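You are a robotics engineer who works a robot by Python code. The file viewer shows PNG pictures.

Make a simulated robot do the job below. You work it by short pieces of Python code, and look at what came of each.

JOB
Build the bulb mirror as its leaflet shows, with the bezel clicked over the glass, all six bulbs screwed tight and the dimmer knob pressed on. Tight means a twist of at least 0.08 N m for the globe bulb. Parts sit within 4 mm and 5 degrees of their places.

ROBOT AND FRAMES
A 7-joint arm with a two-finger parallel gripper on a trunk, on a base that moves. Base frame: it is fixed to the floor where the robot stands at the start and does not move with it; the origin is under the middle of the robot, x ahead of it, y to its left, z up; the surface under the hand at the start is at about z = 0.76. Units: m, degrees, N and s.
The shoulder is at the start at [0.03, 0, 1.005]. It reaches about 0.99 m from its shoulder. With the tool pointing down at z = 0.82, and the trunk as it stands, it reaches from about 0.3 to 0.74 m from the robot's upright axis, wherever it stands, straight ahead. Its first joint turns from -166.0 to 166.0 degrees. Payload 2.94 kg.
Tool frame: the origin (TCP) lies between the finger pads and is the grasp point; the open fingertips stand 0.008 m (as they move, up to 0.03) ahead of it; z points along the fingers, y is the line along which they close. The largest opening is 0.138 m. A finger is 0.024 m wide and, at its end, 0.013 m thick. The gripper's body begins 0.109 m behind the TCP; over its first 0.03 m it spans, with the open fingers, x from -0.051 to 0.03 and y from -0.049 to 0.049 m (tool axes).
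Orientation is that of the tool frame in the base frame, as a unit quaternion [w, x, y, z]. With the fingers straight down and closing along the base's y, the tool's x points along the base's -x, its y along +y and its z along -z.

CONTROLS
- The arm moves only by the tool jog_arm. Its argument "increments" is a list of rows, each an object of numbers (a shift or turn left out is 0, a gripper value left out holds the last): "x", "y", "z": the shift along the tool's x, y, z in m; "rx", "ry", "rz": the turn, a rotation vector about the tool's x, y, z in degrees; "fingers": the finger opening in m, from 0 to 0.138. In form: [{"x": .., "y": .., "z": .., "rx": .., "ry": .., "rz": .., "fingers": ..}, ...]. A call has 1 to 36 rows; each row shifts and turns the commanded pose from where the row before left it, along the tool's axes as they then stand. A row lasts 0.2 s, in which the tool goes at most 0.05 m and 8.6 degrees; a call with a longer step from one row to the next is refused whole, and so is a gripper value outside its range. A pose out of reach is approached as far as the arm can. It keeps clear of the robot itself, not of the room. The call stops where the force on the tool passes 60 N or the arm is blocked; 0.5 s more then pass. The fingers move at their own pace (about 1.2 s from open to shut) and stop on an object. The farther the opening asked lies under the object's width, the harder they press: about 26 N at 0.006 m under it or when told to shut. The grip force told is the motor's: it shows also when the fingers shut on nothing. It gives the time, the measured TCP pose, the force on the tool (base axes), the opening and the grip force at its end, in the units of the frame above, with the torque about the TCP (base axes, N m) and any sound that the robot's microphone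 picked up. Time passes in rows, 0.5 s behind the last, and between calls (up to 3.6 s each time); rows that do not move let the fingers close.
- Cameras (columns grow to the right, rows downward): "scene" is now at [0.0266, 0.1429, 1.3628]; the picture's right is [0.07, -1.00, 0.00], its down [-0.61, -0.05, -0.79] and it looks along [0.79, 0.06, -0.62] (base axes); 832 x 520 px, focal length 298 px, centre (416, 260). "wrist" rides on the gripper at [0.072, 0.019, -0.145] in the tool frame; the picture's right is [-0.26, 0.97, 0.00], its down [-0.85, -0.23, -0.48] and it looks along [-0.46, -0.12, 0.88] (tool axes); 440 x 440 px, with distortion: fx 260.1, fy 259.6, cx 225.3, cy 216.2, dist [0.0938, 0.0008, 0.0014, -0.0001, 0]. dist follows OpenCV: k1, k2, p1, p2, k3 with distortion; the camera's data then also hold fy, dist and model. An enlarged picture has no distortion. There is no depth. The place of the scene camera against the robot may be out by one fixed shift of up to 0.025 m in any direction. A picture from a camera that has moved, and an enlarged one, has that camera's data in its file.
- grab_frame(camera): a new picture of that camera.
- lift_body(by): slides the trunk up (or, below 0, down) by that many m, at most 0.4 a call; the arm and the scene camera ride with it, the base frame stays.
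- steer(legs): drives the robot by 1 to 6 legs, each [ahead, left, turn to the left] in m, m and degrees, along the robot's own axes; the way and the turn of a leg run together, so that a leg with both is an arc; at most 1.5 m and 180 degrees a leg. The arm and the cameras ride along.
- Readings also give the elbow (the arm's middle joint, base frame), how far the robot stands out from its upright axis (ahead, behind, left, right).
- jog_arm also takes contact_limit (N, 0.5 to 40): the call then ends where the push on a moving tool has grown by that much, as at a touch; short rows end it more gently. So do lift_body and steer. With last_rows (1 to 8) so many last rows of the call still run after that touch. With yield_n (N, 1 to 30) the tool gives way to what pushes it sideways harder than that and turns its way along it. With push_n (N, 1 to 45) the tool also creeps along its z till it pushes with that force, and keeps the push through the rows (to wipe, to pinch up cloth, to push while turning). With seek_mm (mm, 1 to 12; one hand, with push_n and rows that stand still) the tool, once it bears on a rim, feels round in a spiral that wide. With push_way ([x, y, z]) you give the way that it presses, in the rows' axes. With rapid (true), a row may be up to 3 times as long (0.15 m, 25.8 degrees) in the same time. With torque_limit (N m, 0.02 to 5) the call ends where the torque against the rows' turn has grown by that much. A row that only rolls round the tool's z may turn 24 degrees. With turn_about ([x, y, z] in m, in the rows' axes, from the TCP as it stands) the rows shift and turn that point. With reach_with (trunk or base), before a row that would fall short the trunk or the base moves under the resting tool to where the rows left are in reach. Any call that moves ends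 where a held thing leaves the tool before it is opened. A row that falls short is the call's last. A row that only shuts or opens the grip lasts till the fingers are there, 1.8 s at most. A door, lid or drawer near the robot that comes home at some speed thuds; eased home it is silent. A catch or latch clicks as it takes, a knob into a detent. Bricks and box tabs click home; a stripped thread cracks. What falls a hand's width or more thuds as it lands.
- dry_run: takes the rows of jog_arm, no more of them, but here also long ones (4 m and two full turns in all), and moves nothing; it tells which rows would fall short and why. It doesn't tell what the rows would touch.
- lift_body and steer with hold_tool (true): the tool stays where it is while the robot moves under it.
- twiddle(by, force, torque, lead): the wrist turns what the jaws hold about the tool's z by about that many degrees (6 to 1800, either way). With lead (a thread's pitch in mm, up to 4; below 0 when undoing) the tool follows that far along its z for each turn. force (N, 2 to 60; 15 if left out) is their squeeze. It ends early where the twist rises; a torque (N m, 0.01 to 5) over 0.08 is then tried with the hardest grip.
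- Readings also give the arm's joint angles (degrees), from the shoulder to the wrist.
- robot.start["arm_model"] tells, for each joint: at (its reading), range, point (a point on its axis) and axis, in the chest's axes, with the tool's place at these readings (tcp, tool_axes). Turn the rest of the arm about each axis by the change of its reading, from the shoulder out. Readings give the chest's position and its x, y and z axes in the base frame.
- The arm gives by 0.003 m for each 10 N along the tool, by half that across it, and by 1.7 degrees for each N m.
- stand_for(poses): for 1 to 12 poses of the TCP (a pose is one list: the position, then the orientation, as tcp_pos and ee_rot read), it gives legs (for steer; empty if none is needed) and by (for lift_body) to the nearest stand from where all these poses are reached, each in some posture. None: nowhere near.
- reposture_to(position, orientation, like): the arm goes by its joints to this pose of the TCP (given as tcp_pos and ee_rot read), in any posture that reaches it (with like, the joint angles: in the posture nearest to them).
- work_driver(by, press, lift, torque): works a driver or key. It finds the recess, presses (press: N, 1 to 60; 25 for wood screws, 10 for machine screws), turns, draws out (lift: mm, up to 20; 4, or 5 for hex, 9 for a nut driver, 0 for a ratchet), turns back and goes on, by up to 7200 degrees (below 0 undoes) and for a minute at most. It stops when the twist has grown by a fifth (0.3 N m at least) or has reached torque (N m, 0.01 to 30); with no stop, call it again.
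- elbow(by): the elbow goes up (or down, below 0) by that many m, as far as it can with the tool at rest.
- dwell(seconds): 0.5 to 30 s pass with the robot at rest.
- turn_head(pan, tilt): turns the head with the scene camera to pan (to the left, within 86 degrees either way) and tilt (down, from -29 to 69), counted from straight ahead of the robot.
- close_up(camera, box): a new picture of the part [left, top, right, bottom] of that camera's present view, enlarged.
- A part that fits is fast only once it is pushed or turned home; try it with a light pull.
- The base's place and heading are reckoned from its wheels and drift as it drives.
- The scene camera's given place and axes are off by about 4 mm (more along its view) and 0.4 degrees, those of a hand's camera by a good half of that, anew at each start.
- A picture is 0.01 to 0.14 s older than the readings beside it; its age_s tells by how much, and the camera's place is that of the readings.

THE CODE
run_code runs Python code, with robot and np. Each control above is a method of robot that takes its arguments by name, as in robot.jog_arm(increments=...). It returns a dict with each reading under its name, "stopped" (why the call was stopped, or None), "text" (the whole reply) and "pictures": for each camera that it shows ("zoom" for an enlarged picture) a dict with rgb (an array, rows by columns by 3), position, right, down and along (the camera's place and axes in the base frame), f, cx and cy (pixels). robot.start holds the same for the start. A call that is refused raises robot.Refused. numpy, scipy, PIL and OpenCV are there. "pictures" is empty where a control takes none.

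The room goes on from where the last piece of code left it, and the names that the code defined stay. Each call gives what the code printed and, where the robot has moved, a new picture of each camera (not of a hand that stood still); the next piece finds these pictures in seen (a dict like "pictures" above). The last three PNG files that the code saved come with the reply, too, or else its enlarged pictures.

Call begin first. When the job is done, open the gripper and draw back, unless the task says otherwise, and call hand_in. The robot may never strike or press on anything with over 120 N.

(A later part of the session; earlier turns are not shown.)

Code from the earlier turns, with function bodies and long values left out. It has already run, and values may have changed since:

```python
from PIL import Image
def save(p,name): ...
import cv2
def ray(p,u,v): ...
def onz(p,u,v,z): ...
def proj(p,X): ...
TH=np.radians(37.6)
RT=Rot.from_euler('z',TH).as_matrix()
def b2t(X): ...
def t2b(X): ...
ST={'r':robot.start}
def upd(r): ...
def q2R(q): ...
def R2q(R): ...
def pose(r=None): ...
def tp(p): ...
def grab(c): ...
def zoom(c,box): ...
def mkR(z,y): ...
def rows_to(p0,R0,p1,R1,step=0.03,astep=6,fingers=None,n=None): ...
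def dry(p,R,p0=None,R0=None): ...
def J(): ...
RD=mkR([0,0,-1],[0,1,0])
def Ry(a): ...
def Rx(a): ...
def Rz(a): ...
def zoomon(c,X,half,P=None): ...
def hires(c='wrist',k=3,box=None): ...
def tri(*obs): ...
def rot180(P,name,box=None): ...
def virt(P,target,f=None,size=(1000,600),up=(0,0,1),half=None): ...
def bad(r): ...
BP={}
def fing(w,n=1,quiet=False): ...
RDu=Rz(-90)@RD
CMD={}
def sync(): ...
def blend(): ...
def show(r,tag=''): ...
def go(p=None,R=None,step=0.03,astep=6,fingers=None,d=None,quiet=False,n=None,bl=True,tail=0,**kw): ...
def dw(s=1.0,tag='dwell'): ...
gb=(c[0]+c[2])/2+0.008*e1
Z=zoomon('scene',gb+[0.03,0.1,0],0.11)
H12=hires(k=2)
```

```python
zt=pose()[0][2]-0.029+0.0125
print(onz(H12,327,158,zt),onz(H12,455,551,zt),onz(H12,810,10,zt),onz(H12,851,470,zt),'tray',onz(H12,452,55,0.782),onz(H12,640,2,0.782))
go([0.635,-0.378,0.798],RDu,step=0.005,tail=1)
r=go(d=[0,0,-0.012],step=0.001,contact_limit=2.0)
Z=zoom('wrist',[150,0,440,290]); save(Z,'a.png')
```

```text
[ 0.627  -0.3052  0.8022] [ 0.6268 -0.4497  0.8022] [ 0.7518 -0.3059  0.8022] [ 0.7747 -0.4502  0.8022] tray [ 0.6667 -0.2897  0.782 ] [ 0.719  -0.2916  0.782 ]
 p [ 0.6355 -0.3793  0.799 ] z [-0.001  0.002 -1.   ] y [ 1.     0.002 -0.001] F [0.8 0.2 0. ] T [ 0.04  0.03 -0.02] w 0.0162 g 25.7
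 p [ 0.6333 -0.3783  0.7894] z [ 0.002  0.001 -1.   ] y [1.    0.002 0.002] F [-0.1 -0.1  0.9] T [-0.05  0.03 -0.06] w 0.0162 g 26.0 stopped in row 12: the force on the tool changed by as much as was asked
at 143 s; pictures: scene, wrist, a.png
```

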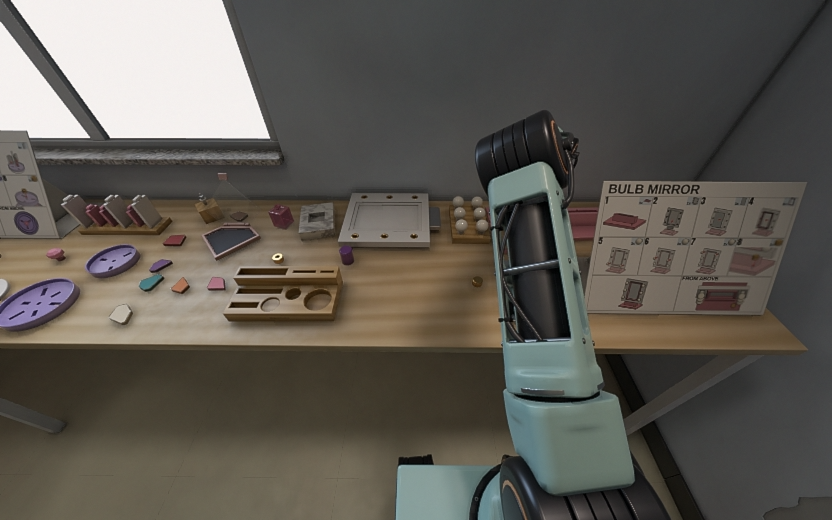

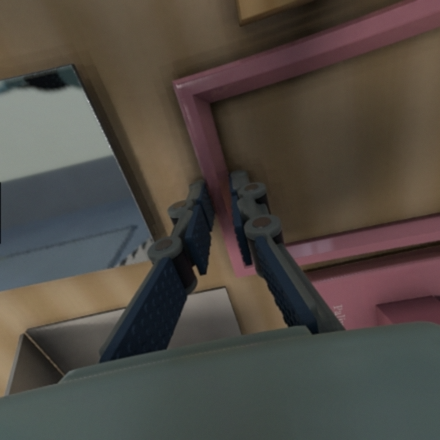

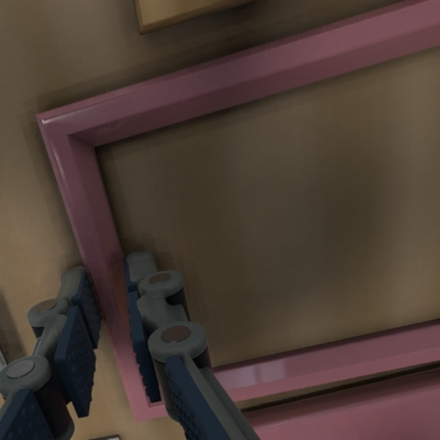

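```python
go(d=[0,0,0.0005],bl=False,quiet=True); fing(0.03)
go(d=[0,0,0.07],step=0.015)
Z=hires(k=2); save(Z,'b.png')
go([0.58,-0.2,0.95],Rz(-30)@RD,fingers=0.138)
go([0.40,-0.05,0.92],Rz(30)@Ry(65)@RD); J()
HB=hires(k=2); save(virt(HB,[0.1,-0.22,0.6],f=400,size=(800,800)),'a.png')
```

```text
p [ 0.6333 -0.3782  0.7896] z [ 0.002  0.001 -1.   ] y [1.    0.002 0.002] F [0.7 0.6 0.4] T [ 0.   -0.03 -0.01] w 0.0299 g 0.2 mean force: [-0.02, 0.24, 0.47]
 p [ 0.6354 -0.3781  0.8595] z [ 0.003 -0.001 -1.   ] y [ 1.    -0.001  0.003] F [-0.6 -0.8 -0.6] T [-0.    0.03  0.03] w 0.0299 g 0.1
 p [ 0.5792 -0.2001  0.9487] z [-0.002  0.001 -1.   ] y [0.499 0.867 0.   ] F [-0.3 -0.3 -0.9] T [ 0.01 -0.01 -0.02] w 0.1373 g 0.0
 p [ 0.4579 -0.0953  0.9291] z [-0.672 -0.237 -0.702] y [-0.204  0.97  -0.132] F [ 0.4 -0.5 -0.1] T [ 0.03 -0.03  0.  ] w 0.1373 g 0.1 out of reach, approached as far as the arm can: row 11 (row 11: joint 6 at its end (1 is at the shoulder); short by 0.01 m and 4.0 degrees)
Traceback (most recent call last):
  File "code31", line 6, in <module>
    go([0.40,-0.05,0.92],Rz(30)@Ry(65)@RD); J()
    ~~^^^^^^^^^^^^^^^^^^^^^^^^^^^^^^^^^^^^
  File "code22", line 30, in go
    if bad(r) and not any(k in kw for k in ('contact_limit','torque_limit','push_n')): raise RuntimeError('move fell short')
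                                                                                       ^^^^^^^^^^^^^^^^^^^^^^^^^^^^^^^^^^^^^
RuntimeError: move fell short
at 150 s; pictures: scene, wrist, b.png
```

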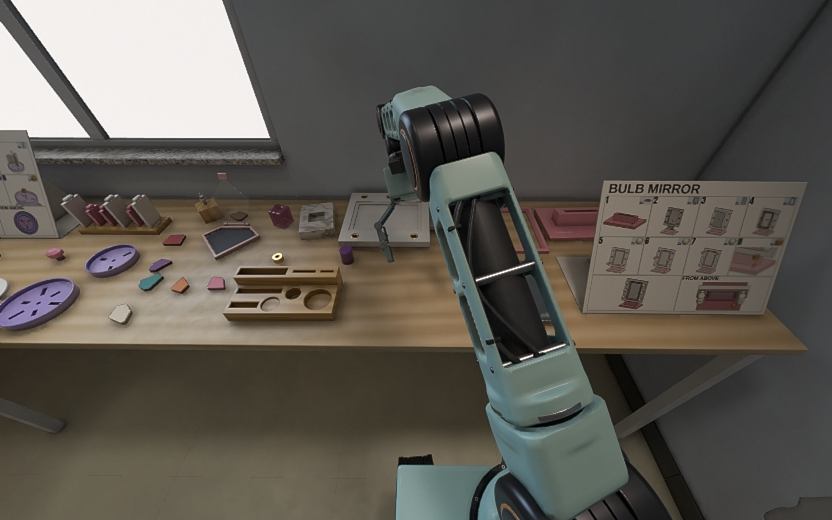

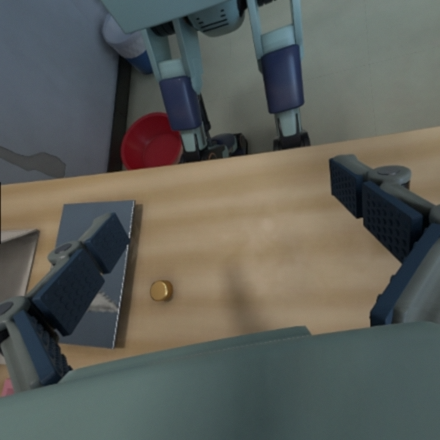

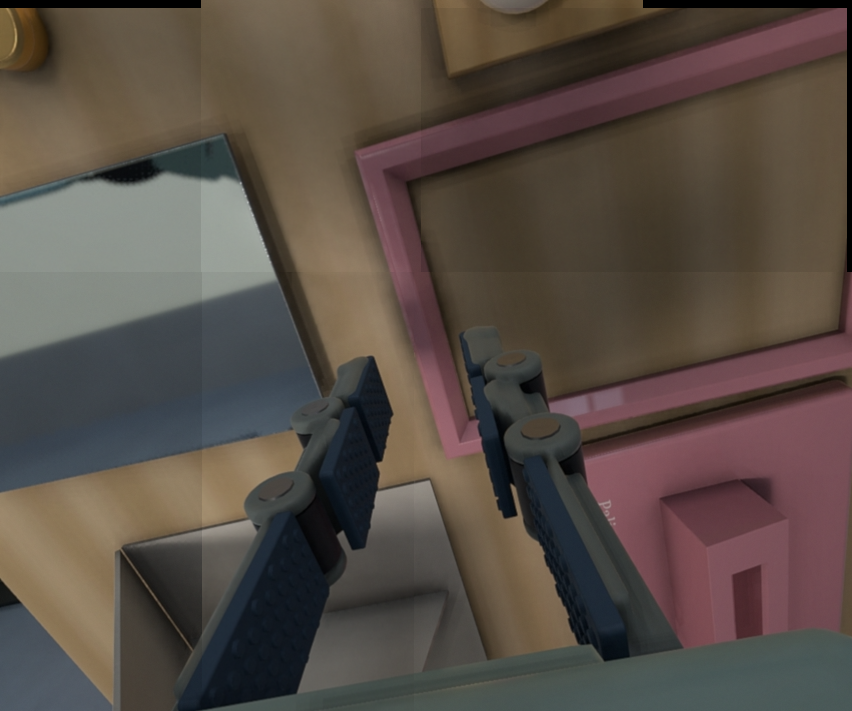

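```python
def drive(a,l,t=0,**kw):
    r=upd(robot.steer(legs=[[a,l,t]],**kw)); sync(); show(r,'drive'); J(); return r
def lift(by,**kw):
    r=upd(robot.lift_body(by=by,**kw)); sync(); show(r,'lift'); J(); return r
def rob():
    x,y,h=ST['r']['robot x, y, heading']; return b2t([x,y,0])[:2], h-np.degrees(TH)
go([0.48,-0.15,1.0],RD)
drive(0.10,-0.14)
lift(0.10)
print(rob())
Rbase=Rz(1.5)@Ry(10)@RDu
print(Rbase[:,2], dry([0.752,-0.575,0.90],Rbase), dry([0.750,-0.575,0.815],Rbase))
```

```text
p [ 0.4793 -0.1502  0.9993] z [-0.008  0.001 -1.   ] y [0.007 1.    0.001] F [ 0.2 -0.5  1. ] T [ 0.01 -0.07 -0.01] w 0.1373 g 0.0
drive p [ 0.5758 -0.284   0.9991] z [-0.009 -0.001 -1.   ] y [ 0.007  1.    -0.001] F [-0.2  0.   0.1] T [-0.02 -0.01  0.  ] w 0.1373 g 0.2
joints [-20.8, 12.9, -14.8, 95.6, 3.4, 72.4, 6.0] robot [0.2914, -0.2172, 38.1] trunk [-0.225, 0.229] elbow [ 0.2381 -0.3188  1.3469]
lift p [ 0.5773 -0.2839  1.0992] z [-0.009 -0.001 -1.   ] y [ 0.007  1.    -0.001] F [-0.9  0.2  0.2] T [ 0.03 -0.01  0.01] w 0.1373 g 0.0
joints [-20.6, 12.9, -14.5, 95.5, 3.4, 72.5, 6.1] robot [0.2917, -0.2173, 38.1] trunk [-0.325, 0.129] elbow [ 0.2377 -0.3202  1.4448]
(array([ 0.0985, -0.3501]), np.float64(0.5))
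[-0.1736 -0.0045 -0.9848] every row is in reach every row is in reach
at 156 s; pictures: scene, wrist
```

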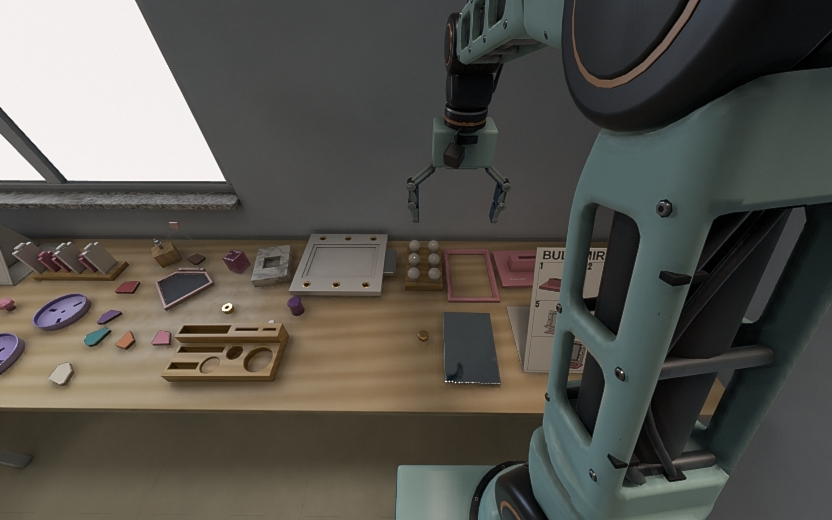

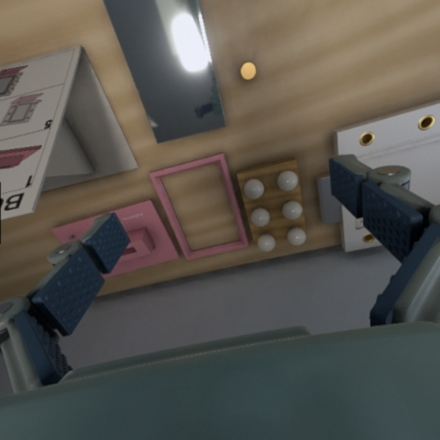

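```python
go([0.70,-0.36,1.02],Rz(-70)@RD,fingers=0.08)
go([0.765,-0.49,0.93],Rbase,tail=2); J()
H13=hires(k=3,box=[60,60,380,340]); save(H13,'a.png')
def overlay(P,pts,name,lines=None,rad=4):
    im=np.ascontiguousarray(np.asarray(P['rgb']).astype(np.uint8)).copy()
    for uv in proj(P,np.array(pts)) if len(pts) else []:
        if np.all(np.abs(uv)<1e4): cv2.circle(im,(int(round(uv[0]*4)),int(round(uv[1]*4))),rad*4,(0,255,0),1,cv2.LINE_AA,2)
    for L_ in lines or []:
        uv=proj(P,np.array(L_)); cv2.polylines(im,[np.round(uv*4).astype(np.int32)],True,(0,255,255),1,cv2.LINE_AA,2)
    Image.fromarray(im).save(name)
overlay(H13,list(BP.values()),'a.png')
```

```text
p [ 0.6998 -0.3597  1.0211] z [-0.002  0.003 -1.   ] y [ 0.94   0.34  -0.001] F [ 0.2 -0.4 -0.3] T [-0.04 -0.05  0.  ] w 0.08 g 0.2
 p [ 0.7635 -0.4893  0.9317] z [-0.177 -0.003 -0.984] y [ 0.984  0.024 -0.177] F [ 0.8 -0.1  0.2] T [ 0.03 -0.03  0.01] w 0.08 g 0.0 mean force: [0.82, 0.15, 0.41]
joints [4.8, 68.2, -26.3, 31.6, 21.2, 92.8, 70.7] robot [0.2917, -0.2173, 38.1] trunk [-0.325, 0.129] elbow [ 0.4697 -0.3934  1.2105]
at 161 s; pictures: scene, wrist, a.png
```

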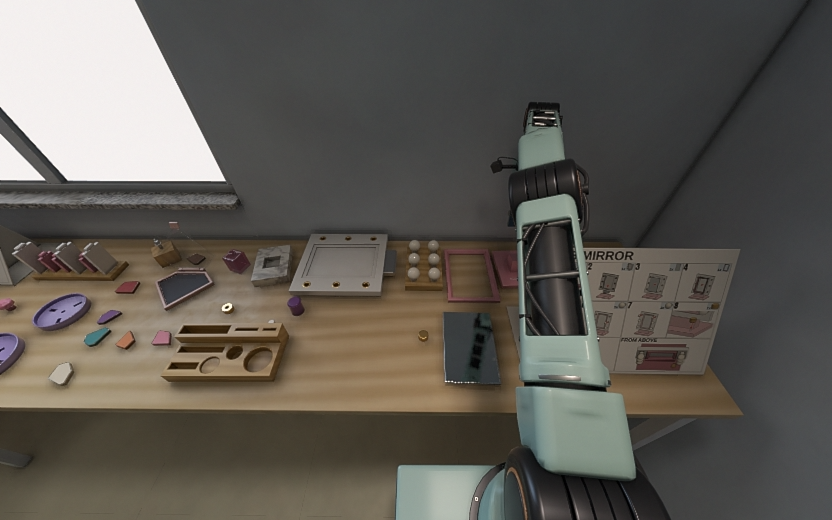

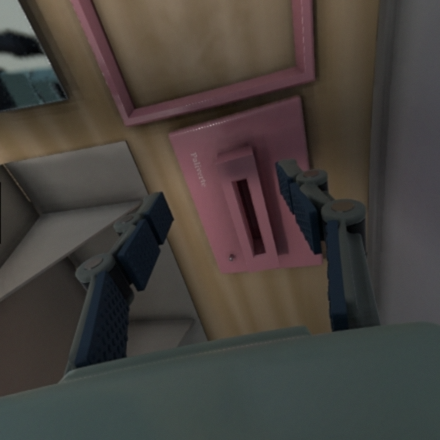

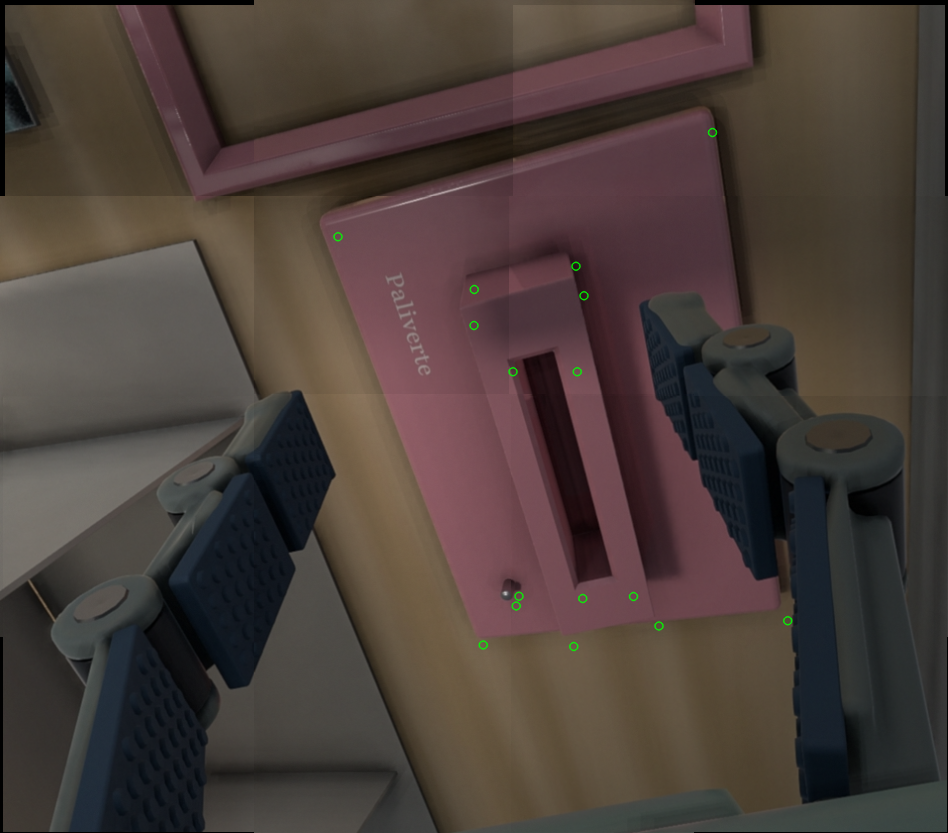

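```python
a=onz(H13,462,309,0.816); b=onz(H13,577,279,0.8095); c_=onz(H13,562,633,0.816); d_=onz(H13,654,619,0.8095)
print(a,b,c_,d_); ctr=(a+b+c_+d_)/4; print(ctr)
for uv in ((508,358),(557,346),(576,585),(615,578)): print('slot',onz(H13,*uv,0.813))
zd=Rbase[:,2]
gp=ctr+zd*(0.025-0.030); print(gp)
go(gp-zd*0.07,Rbase,fingers=0.07,step=0.02)
go(gp,Rbase,step=0.005,contact_limit=5); J()
Z=zoom('wrist',[100,80,340,320]); save(Z,'a.png')
```

```text
[ 0.7319 -0.4953  0.816 ] [ 0.7717 -0.4942  0.8095] [ 0.7377 -0.6437  0.816 ] [ 0.7766 -0.645   0.8095]
[ 0.7545 -0.5695  0.8127]
slot [ 0.7428 -0.5168  0.813 ]
slot [ 0.761  -0.5154  0.813 ]
slot [ 0.7478 -0.6208  0.813 ]
slot [ 0.7644 -0.6188  0.813 ]
[ 0.7553 -0.5695  0.8177]
 p [ 0.7659 -0.549   0.8986] z [-0.173 -0.003 -0.985] y [ 0.985  0.026 -0.173] F [ 0.1 -0.7 -0.3] T [ 0.02  0.01 -0.01] w 0.0701 g 0.0 out of reach, approached as far as the arm can: row 4 (row 4: the arm is stretched; short by 0.006 m and 0.0 degrees)
Traceback (most recent call last):
  File "code34", line 7, in <module>
    go(gp-zd*0.07,Rbase,fingers=0.07,step=0.02)
    ~~^^^^^^^^^^^^^^^^^^^^^^^^^^^^^^^^^^^^^^^^^
  File "code22", line 30, in go
    if bad(r) and not any(k in kw for k in ('contact_limit','torque_limit','push_n')): raise RuntimeError('move fell short')
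                                                                                       ^^^^^^^^^^^^^^^^^^^^^^^^^^^^^^^^^^^^^
RuntimeError: move fell short
at 162 s; pictures: scene, wrist
```

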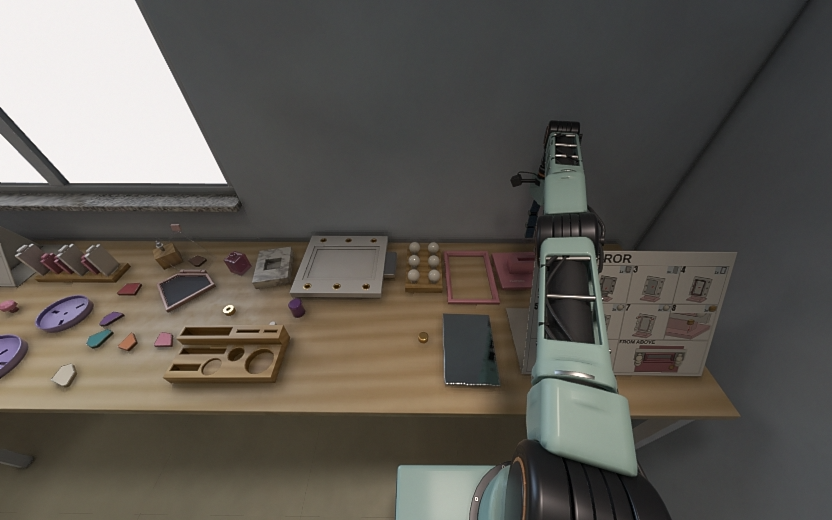

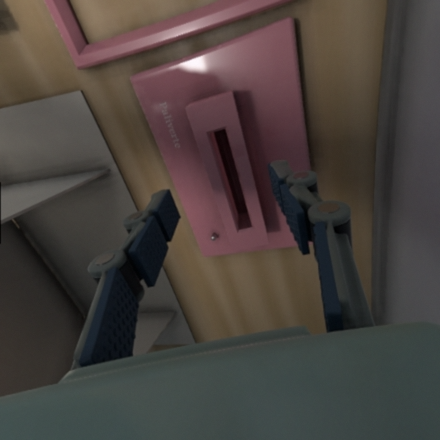

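```python
go([0.765,-0.52,0.92],Rbase)
drive(0.04,-0.14,hold_tool=True); print(rob())
go([0.765,-0.53,0.90],Rbase,tail=2); J()
H14=hires(k=3,box=[120,40,340,290]); overlay(H14,[a,b,c_,d_],'a.png')
```

```text
p [ 0.7653 -0.5195  0.9194] z [-0.175 -0.004 -0.985] y [ 0.984  0.026 -0.175] F [0.9 0.3 0.2] T [-0.    0.01  0.03] w 0.0701 g 0.1
drive p [ 0.7655 -0.52    0.9196] z [-0.175 -0.004 -0.985] y [ 0.984  0.026 -0.175] F [ 0.5  0.2 -0.1] T [-0.01 -0.01  0.  ] w 0.0701 g 0.1 stops so far: 1 stopped in leg 1: the robot was blocked (the scanner: something stands in the base's way); the commanded pose is now the measured one
joints [9.6, 70.9, -17.9, 28.1, 13.7, 91.8, 70.9] robot [0.297, -0.2213, 37.8] trunk [-0.336, 0.118] elbow [ 0.4756 -0.4202  1.2039]
(array([ 0.1003, -0.3565]), np.float64(0.19999999999999574))
 p [ 0.7637 -0.5297  0.9005] z [-0.175 -0.002 -0.984] y [ 0.984  0.027 -0.175] F [0.5 0.1 0.3] T [-0.01 -0.01  0.03] w 0.0701 g 0.1 mean force: [-0.2, -0.32, -0.23] stops so far: 1
joints [10.4, 72.1, -18.1, 27.9, 14.0, 90.9, 70.1] robot [0.297, -0.2213, 37.8] trunk [-0.328, 0.126] elbow [ 0.4748 -0.4237  1.1875]
at 166 s; pictures: scene, wrist, a.png
```

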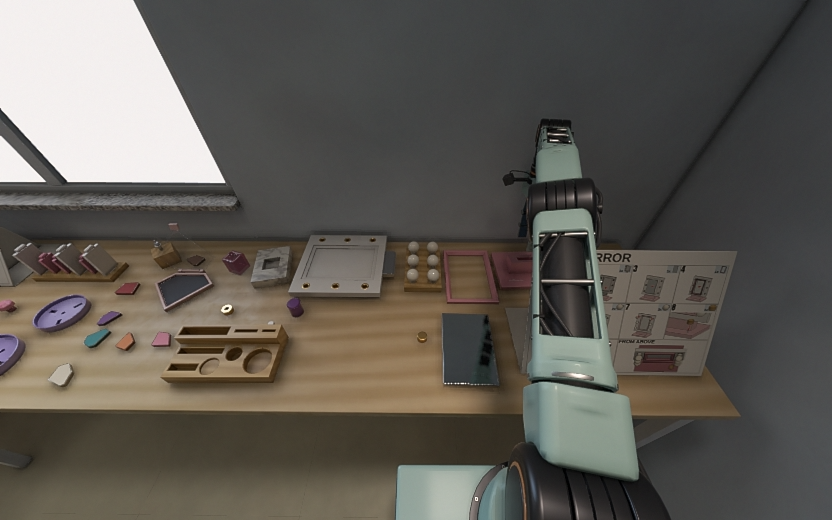

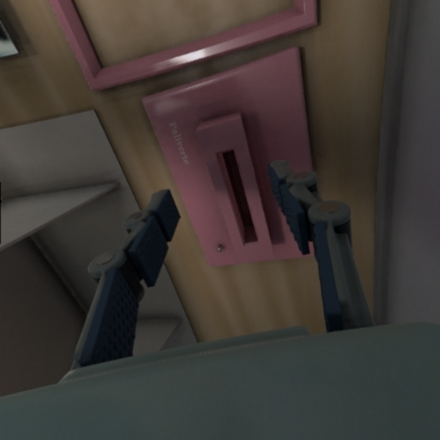

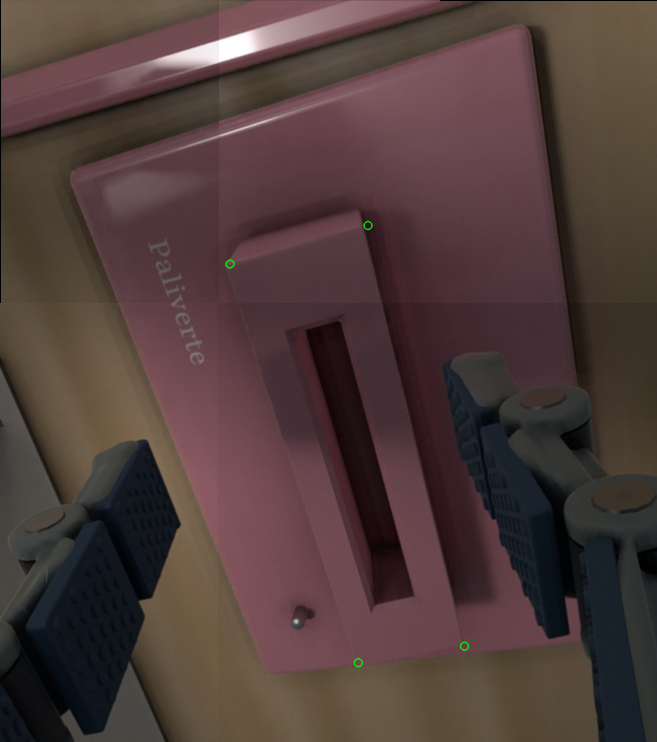

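```python
upd(robot.turn_head(pan=-75,tilt=62)); P=grab('scene'); save(P,'a.png')
upd(robot.turn_head(pan=0,tilt=69)); P2=grab('scene'); save(P2,'b.png')
upd(robot.turn_head(pan=0,tilt=48)); print(ST['r']['stands out'])
```

```text
[0.76, 0.283, 0.283, 0.283]
at 171 s; pictures: scene, wrist, a.png, b.png
```

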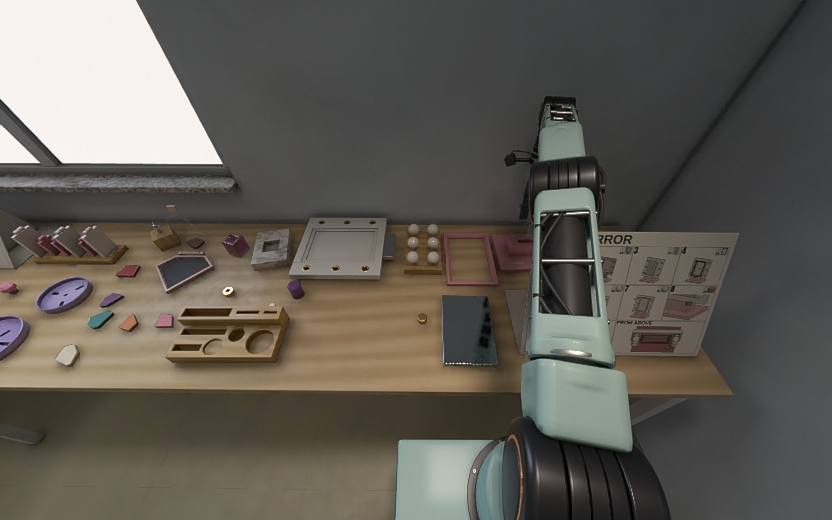

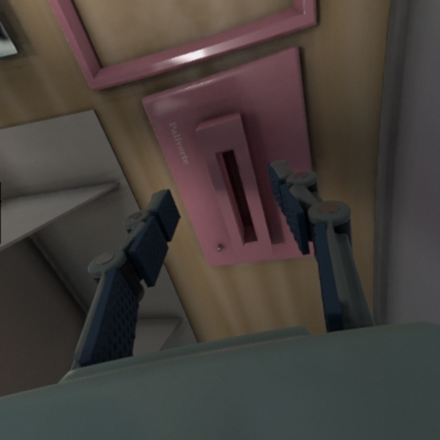

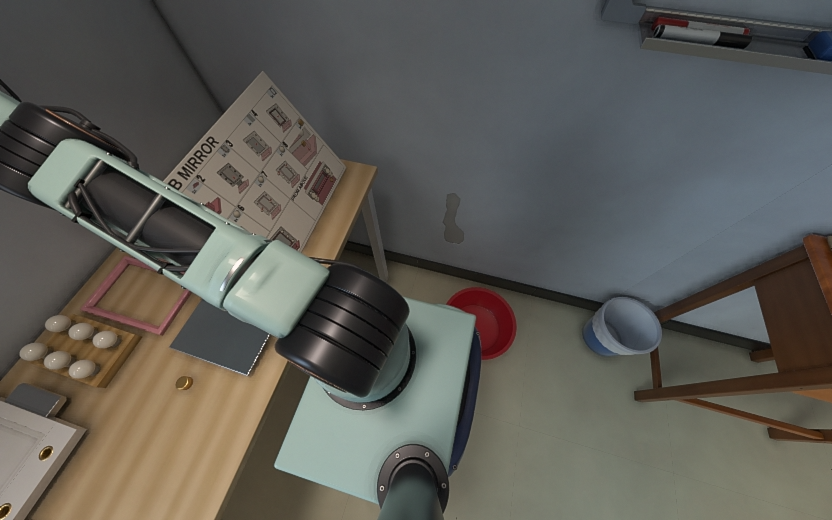

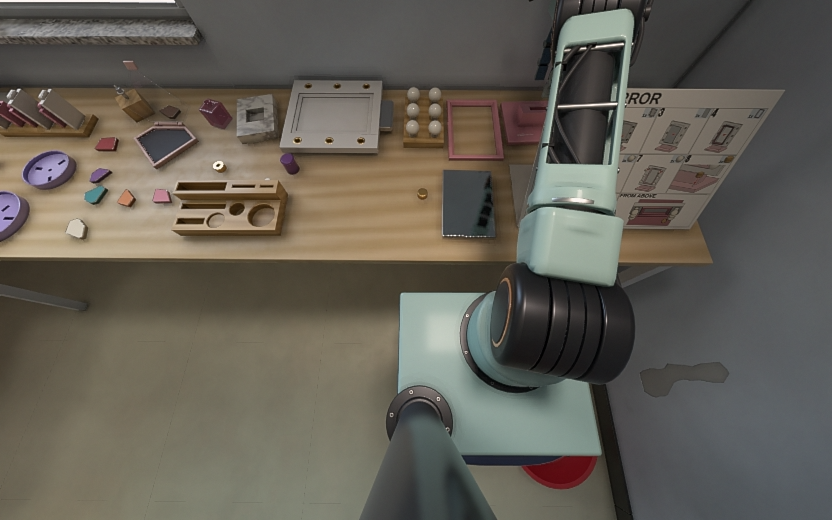

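```python
for uv in ((516,324),(482,287),(487,361),(448,302)): print(onz(P,*uv,0.10))
print('leg',onz(P,385,280,0.0),'wall',onz(P,480,285,0.0))
for uv in ((560,489),(523,467),(597,458)): print(onz(P2,*uv,0.10))
print(rob(), P['position'])
for uv in ((401,293),(398,390),(600,455)): print('chest',onz(P2,*uv,0.96))
```

```text
[-0.2971 -0.779   0.1   ]
[-0.1188 -0.9179  0.1   ]
[-0.1956 -0.5843  0.1   ]
[ 0.0227 -0.8001  0.1   ]
leg [ 0.3662 -0.8696  0.    ] wall [-0.1189 -0.9733  0.    ]
[-0.2969 -0.7492  0.1   ]
[-0.2298 -0.6223  0.1   ]
[-0.1992 -0.9052  0.1   ]
(array([ 0.1003, -0.3565]), np.float64(0.19999999999999574)) [ 0.0397 -0.2942  1.4278]
chest [ 0.2074 -0.1953  0.96  ]
chest [ 0.0662 -0.1946  0.96  ]
chest [-0.0107 -0.4632  0.96  ]
at 171 s; pictures: none, as the robot has not moved
```

```python
drive(0.06,0.0,hold_tool=True); print(rob())
go([0.765,-0.53,0.90],Rbase,tail=2); J()
H14=hires(k=3,box=[120,40,340,290]); overlay(H14,[a,b,c_,d_],'a.png')
```

```text
drive p [ 0.7622 -0.5307  0.9007] z [-0.175 -0.004 -0.985] y [ 0.984  0.026 -0.175] F [ 0.5 -0.2  0. ] T [ 0.02 -0.03 -0.03] w 0.0701 g 0.0 stops so far: 1
joints [6.6, 56.4, -19.1, 60.3, 12.8, 75.0, 65.5] robot [0.3402, -0.1851, 37.8] trunk [-0.329, 0.125] elbow [ 0.499  -0.3995  1.2805]
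(array([ 0.1566, -0.3542]), np.float64(0.19999999999999574))
 p [ 0.764  -0.5318  0.9004] z [-0.175 -0.004 -0.985] y [ 0.984  0.026 -0.175] F [-0.  -0.2  0.4] T [-0.01  0.02 -0.02] w 0.0701 g 0.1 mean force: [-0.04, 0.34, -0.11] stops so far: 1
joints [6.7, 56.9, -19.1, 59.4, 12.8, 75.4, 65.6] robot [0.34, -0.1853, 37.8] trunk [-0.329, 0.125] elbow [ 0.5025 -0.4018  1.2763]
at 174 s; pictures: scene, wrist, a.png
```

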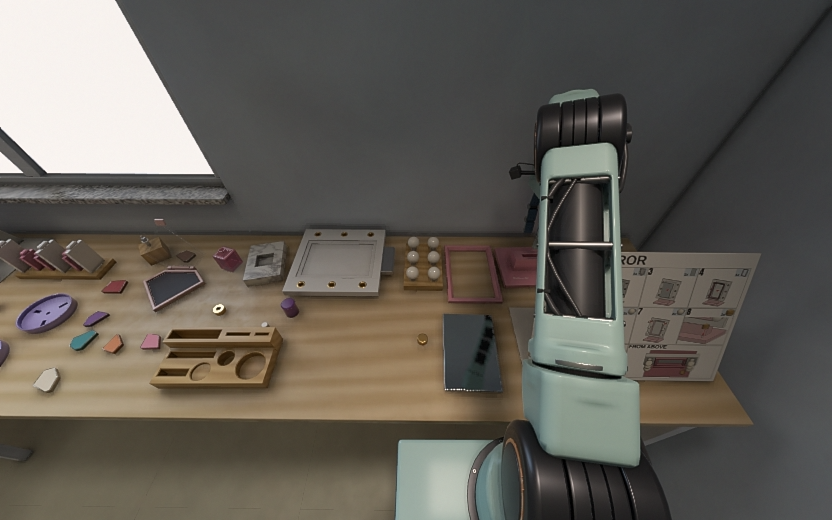

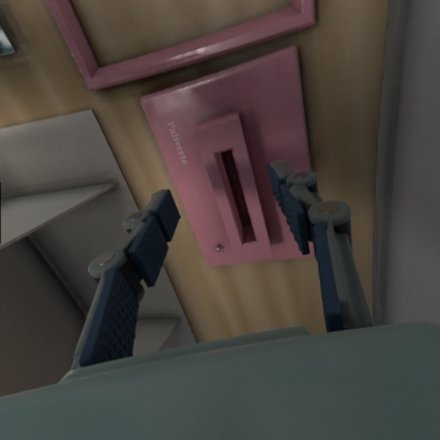

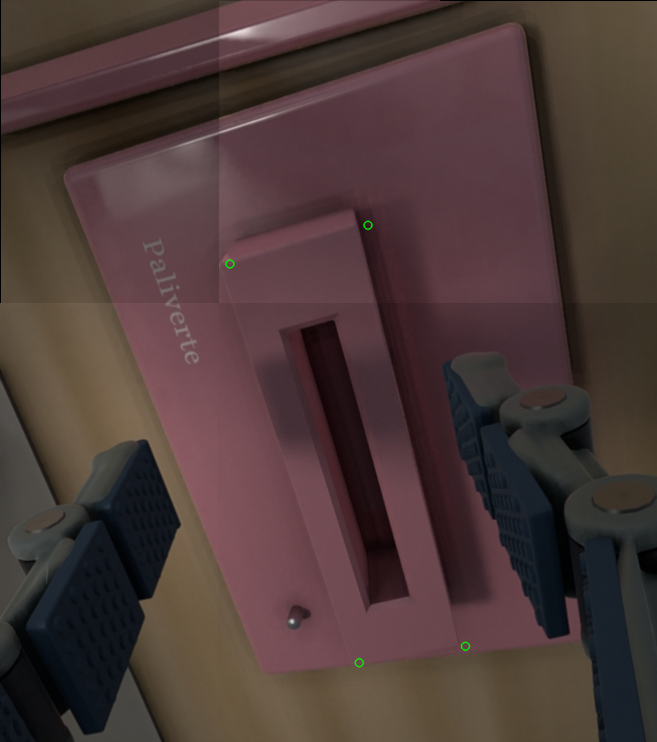

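```python
gp=gp+np.array([-0.002,0.002,0])
go(gp-zd*0.07,Rbase,step=0.02)
go(gp,Rbase,step=0.005,contact_limit=5); J()
Z=zoom('wrist',[100,80,340,320]); save(Z,'a.png')
for w in (0.044,0.037,0.033,0.028):
    r=fing(w)
Z=zoom('wrist',[100,80,340,320]); save(Z,'b.png')
```

```text
p [ 0.7662 -0.5682  0.8874] z [-0.175 -0.002 -0.984] y [ 0.984  0.027 -0.175] F [ 0.5 -0.2  0.3] T [ 0.02 -0.   -0.03] w 0.0701 g 0.0 stops so far: 1
 p [ 0.7528 -0.5684  0.8167] z [-0.175 -0.004 -0.985] y [ 0.984  0.026 -0.175] F [-0.1  1.1 -0.4] T [ 0.02  0.04 -0.03] w 0.0701 g 0.0 stops so far: 1
joints [10.5, 63.8, -18.2, 60.0, 13.7, 67.7, 62.3] robot [0.34, -0.1853, 37.8] trunk [-0.329, 0.125] elbow [ 0.5185 -0.424   1.2381]
 p [ 0.7534 -0.5682  0.8166] z [-0.173 -0.003 -0.985] y [ 0.985  0.026 -0.173] F [ 1.7 -0.3 -0.1] T [-0.02 -0.02  0.02] w 0.0445 g 0.6 mean force: [0.91, 0.59, -0.13] stops so far: 1
 p [ 0.7547 -0.568   0.8153] z [-0.166 -0.005 -0.986] y [ 0.986  0.035 -0.166] F [ 5.5 -0.4 -0.5] T [ 0.05 -0.01  0.17] w 0.0401 g 12.4 mean force: [3.02, 2.3, -0.46] stops so far: 1
 p [ 0.7548 -0.568   0.8153] z [-0.164 -0.004 -0.986] y [ 0.986  0.037 -0.164] F [ 4.7 -0.1  1. ] T [ 0.09 -0.3   0.31] w 0.0401 g 25.0 mean force: [4.16, 2.43, 0.08] stops so far: 1
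 p [ 0.7548 -0.568   0.8153] z [-0.164 -0.004 -0.986] y [ 0.986  0.037 -0.164] F [ 6.  -0.4  0. ] T [0.2  0.23 0.28] w 0.0401 g 25.3 mean force: [4.28, 2.93, 0.26] stops so far: 1
at 181 s; pictures: scene, wrist, a.png, b.png
```

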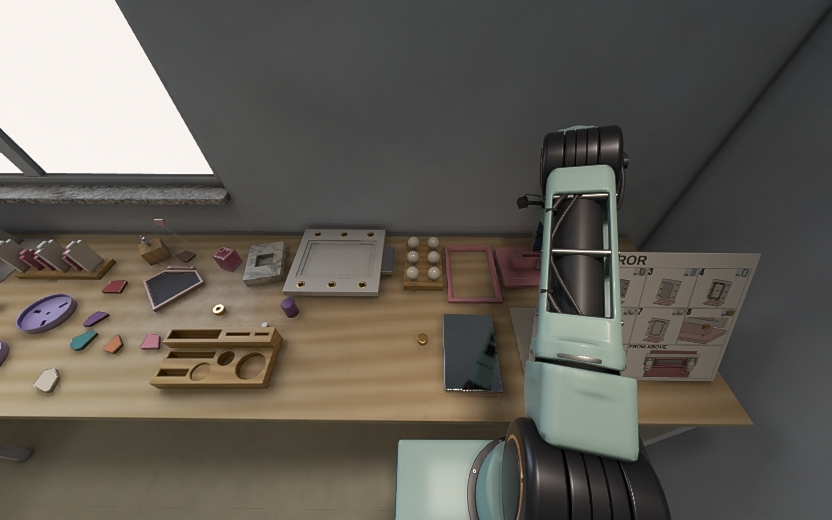

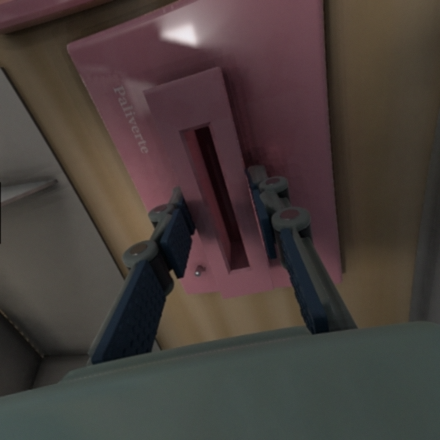

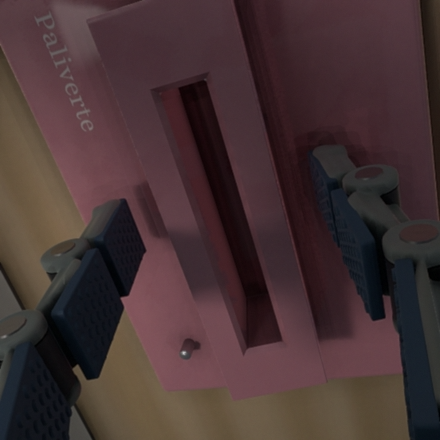

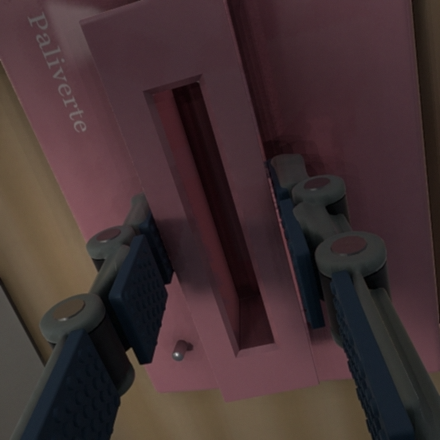

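```python
_old_show=show
def show(r,tag=''):
    p,R=pose(r)
    snd=[]
    for l in r['text'].split('\n'):
        if any(l.startswith(k) for k in ('time','tcp_pos','ee_rot','force:','ft_torque','grip_width','grasp_force','joint angles','elbow','trunk travel','robot x','stands out','chest','head pan','joints allow','stops so far')): continue
        if l.startswith('mean force'):
            l='Fmean '+str((np.array(eval(l.split(':',1)[1]))@RT).round(2))
        snd.append(l.replace("; the commanded pose now lies on the row's line, as far along as the tool got",'')[:260])
    print(tag,'p',p,'z',R[:,2].round(3),'y',R[:,1].round(3),'F',(np.array(r['force'])@RT).round(1),'T',(np.array(r['ft_torque'])@RT).round(2),'w',r['grip_width'],'g',r['grasp_force'],*snd)
go(d=[0.001,0,0],bl=False,tail=3)
for i in range(5):
    r=go(d=[0,0,0.0015],bl=False,tail=3)
    if r['force'][2]<-20: break
```

```text
p [ 0.7549 -0.568   0.8154] z [-0.171 -0.003 -0.985] y [ 0.985  0.037 -0.171] F [ 1.9  1.6 -0.1] T [-0.11 -0.53  0.35] w 0.0401 g 25.5 Fmean [2.73 0.23 0.07]
 p [ 0.7549 -0.568   0.8154] z [-0.171 -0.003 -0.985] y [ 0.985  0.037 -0.171] F [ 3.5 -0.3 -1.1] T [0.29 0.21 0.35] w 0.0401 g 25.3 Fmean [ 3.39 -0.25 -3.13]
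 p [ 0.7542 -0.568   0.8155] z [-0.169 -0.002 -0.986] y [ 0.985  0.033 -0.169] F [ 4.6  0.2 -4.7] T [ 0.14 -0.31  0.33] w 0.0401 g 24.6 Fmean [ 5.  -0.8 -4.8]
 p [ 0.7555 -0.5672  0.8167] z [-0.169 -0.002 -0.986] y [ 0.985  0.033 -0.169] F [ 3.8 -1.6 -4.5] T [0.28 0.14 0.23] w 0.0401 g 25.3 Fmean [ 4.44 -0.9  -6.12]
 p [ 0.7551 -0.567   0.8168] z [-0.174 -0.002 -0.985] y [ 0.984  0.03  -0.174] F [  1.    0.7 -11.9] T [0.17 0.14 0.1 ] w 0.0401 g 25.1 Fmean [  1.62   0.29 -12.02]
 p [ 0.7544 -0.5684  0.8176] z [-0.177 -0.003 -0.984] y [ 0.984  0.026 -0.177] F [ -0.8   0.1 -14.8] T [ 0.03 -0.04 -0.02] w 0.0401 g 24.9 Fmean [ -0.14   0.07 -15.67]
at 187 s; pictures: scene, wrist
```

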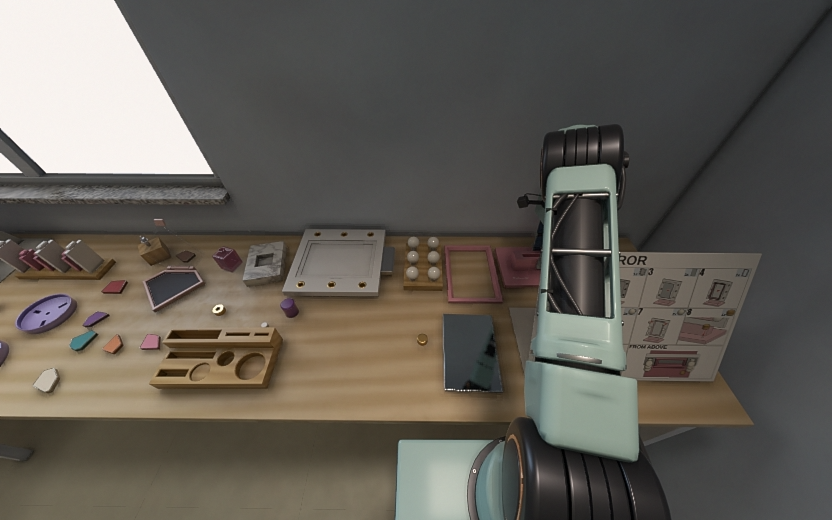

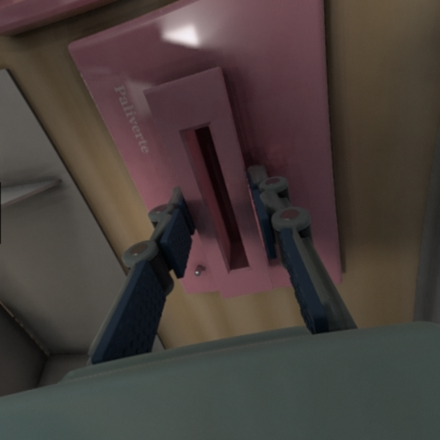

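```python
def gray(P): return cv2.cvtColor(np.asarray(P['rgb']).astype(np.uint8),cv2.COLOR_RGB2GRAY).astype(np.float32)
def shift(A,B):
    a,b=gray(A),gray(B); return np.array(cv2.phaseCorrelate(a,b,cv2.createHanningWindow(a.shape[::-1],cv2.CV_32F))[0])
bx=[140,60,240,160]
A0=zoom('wrist',bx)
go(d=[0,0,0.008],step=0.002,bl=False,tail=3)
A1=zoom('wrist',bx); print(shift(A0,A1))
dw(4); A2=zoom('wrist',bx); print(shift(A0,A2),A2['f'])
save(A2,'a.png')
```

```text
p [ 0.7538 -0.5666  0.8324] z [-0.175 -0.004 -0.985] y [ 0.984  0.026 -0.175] F [  0.6   0.6 -17.1] T [ 0.06 -0.07 -0.01] w 0.0401 g 25.0 Fmean [ -0.01   0.2  -16.21]
[0.0369 0.0408]
dwell p [ 0.7542 -0.5668  0.8322] z [-0.175 -0.004 -0.985] y [ 0.984  0.026 -0.175] F [  0.1   0.1 -16.3] T [ 0.03 -0.04 -0.01] w 0.0401 g 25.3 Fmean [  0.07   0.07 -16.67]
[0.0561 0.0041] 1158.1
at 193 s; pictures: scene, wrist, a.png
```

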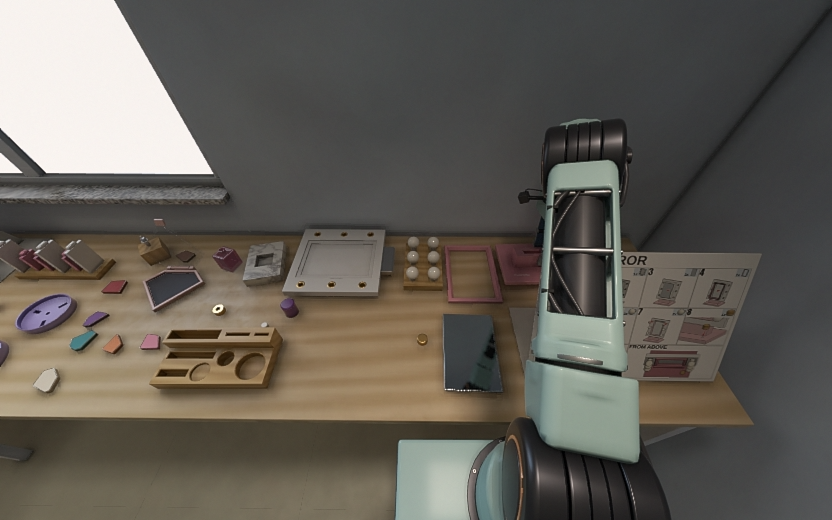

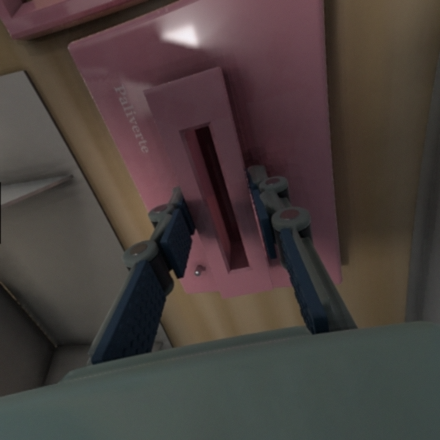

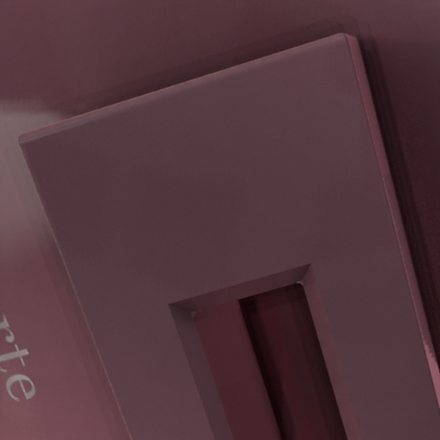

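```python
sync()
Rb0=Ry(10)@RDu
print(dry([0.755,-0.15,0.92],Rb0), dry([0.435,-0.095,0.82],Rb0))
go([0.754,-0.566,0.915],step=0.008)
print(shift(A0,zoom('wrist',bx)))
go([0.74,-0.30,0.915],Rb0,step=0.012)
go([0.60,-0.11,0.915],Rb0,step=0.012)
print(shift(A0,zoom('wrist',bx)))
go([0.435,-0.095,0.88],Rb0,step=0.012)
go([0.435,-0.095,0.835],Rb0,step=0.008,tail=2); J()
```

```text
every row is in reach every row is in reach
 p [ 0.7543 -0.5659  0.9156] z [-0.175 -0.004 -0.985] y [ 0.984  0.026 -0.175] F [  0.3   0.2 -16.4] T [ 0.02 -0.07 -0.03] w 0.0401 g 25.3
[0.0731 0.0843]
 p [ 0.7407 -0.298   0.9137] z [-0.172  0.002 -0.985] y [ 0.985 -0.    -0.172] F [  0.    0.4 -16.9] T [ 0.   -0.03 -0.01] w 0.0401 g 25.2
 p [ 0.5989 -0.1112  0.9132] z [-0.171  0.    -0.985] y [ 0.985  0.002 -0.171] F [  0.1  -1.6 -16.9] T [ 0.06 -0.02 -0.01] w 0.0401 g 25.1
[0.0664 0.1078]
 p [ 0.4339 -0.0954  0.8776] z [-0.176 -0.007 -0.984] y [ 0.984 -0.003 -0.176] F [  0.2   0.5 -17.1] T [ 0.04 -0.05 -0.02] w 0.0401 g 25.5
 p [ 0.4352 -0.0951  0.8338] z [-0.177 -0.001 -0.984] y [ 0.984 -0.    -0.177] F [  0.3   0.6 -16.8] T [ 0.03 -0.03  0.02] w 0.0401 g 24.5 Fmean [  0.05   0.51 -17.21]
joints [-48.6, 30.4, -8.7, 124.3, 19.7, 34.8, 113.9] robot [0.3401, -0.1853, 37.8] trunk [-0.329, 0.125] elbow [ 0.3315 -0.1997  1.4006]
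at 211 s; pictures: scene, wrist, 397_zoom.png, 400_zoom.png
```

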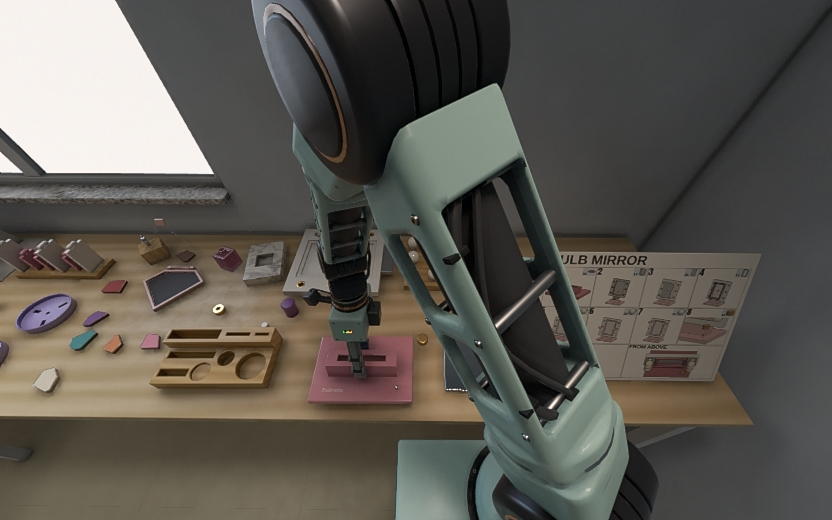

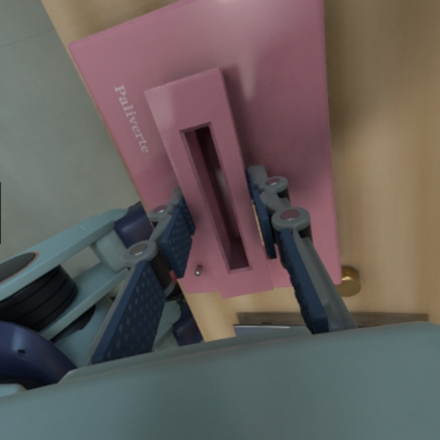

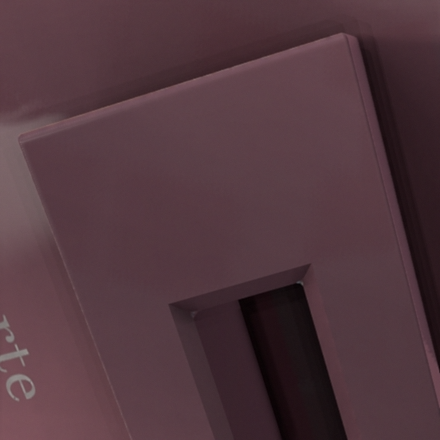

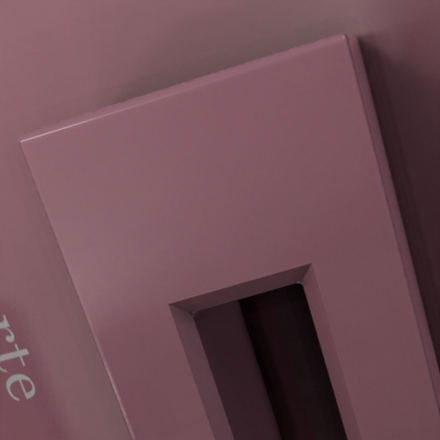

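```python
go([0.435,-0.095,0.822],Rb0,step=0.003,tail=1)
for i in range(14):
    r=go(d=[0,0,-0.0015],bl=False,tail=2,quiet=True)
    fz=r['force'][2]; print(round(pose()[0][2],4),fz,end='; ')
    if fz>-2.5: break
show(r)
fing(0.07); sync()
go(CMD['p']-Rb0[:,2]*0.08,step=0.015,tail=2)
H15=hires(k=3,box=[60,20,380,340]); save(H15,'a.png')
```

```text
p [ 0.4327 -0.095   0.8218] z [-0.176 -0.003 -0.984] y [ 0.984  0.001 -0.176] F [ -0.5  -0.6 -16.2] T [ 0.03 -0.09 -0.04] w 0.0401 g 25.3
0.8202 -16.9; 0.8183 -17.7; 0.8175 -15.9; 0.8174 -12.0; 0.8175 -6.7; 0.8175 -3.3; 0.8175 2.8;  p [ 0.4341 -0.0948  0.8175] z [-0.175  0.004 -0.984] y [ 0.984  0.005 -0.175] F [-0.2  2.7  2.8] T [-0.16 -0.01 -0.02] w 0.0401 g 25.2 Fmean [-1.3   2.34  2.4 ]
 p [ 0.4343 -0.0953  0.8168] z [-0.173  0.004 -0.985] y [ 0.985  0.002 -0.173] F [ 0.7  0.6 -0.3] T [ 0.02 -0.   -0.02] w 0.0697 g 0.1 Fmean [-0.01 -0.17 -3.26]
  [pose off by [-0.0011 -0.0015 -0.0071] ]
 p [ 0.4471 -0.0968  0.8885] z [-0.173  0.004 -0.985] y [ 0.985  0.002 -0.173] F [-0.2 -0.4 -0.1] T [ 0.01  0.01 -0.03] w 0.0697 g 0.1 Fmean [-0.19 -0.1  -0.04]
at 221 s; pictures: scene, wrist, a.png
```

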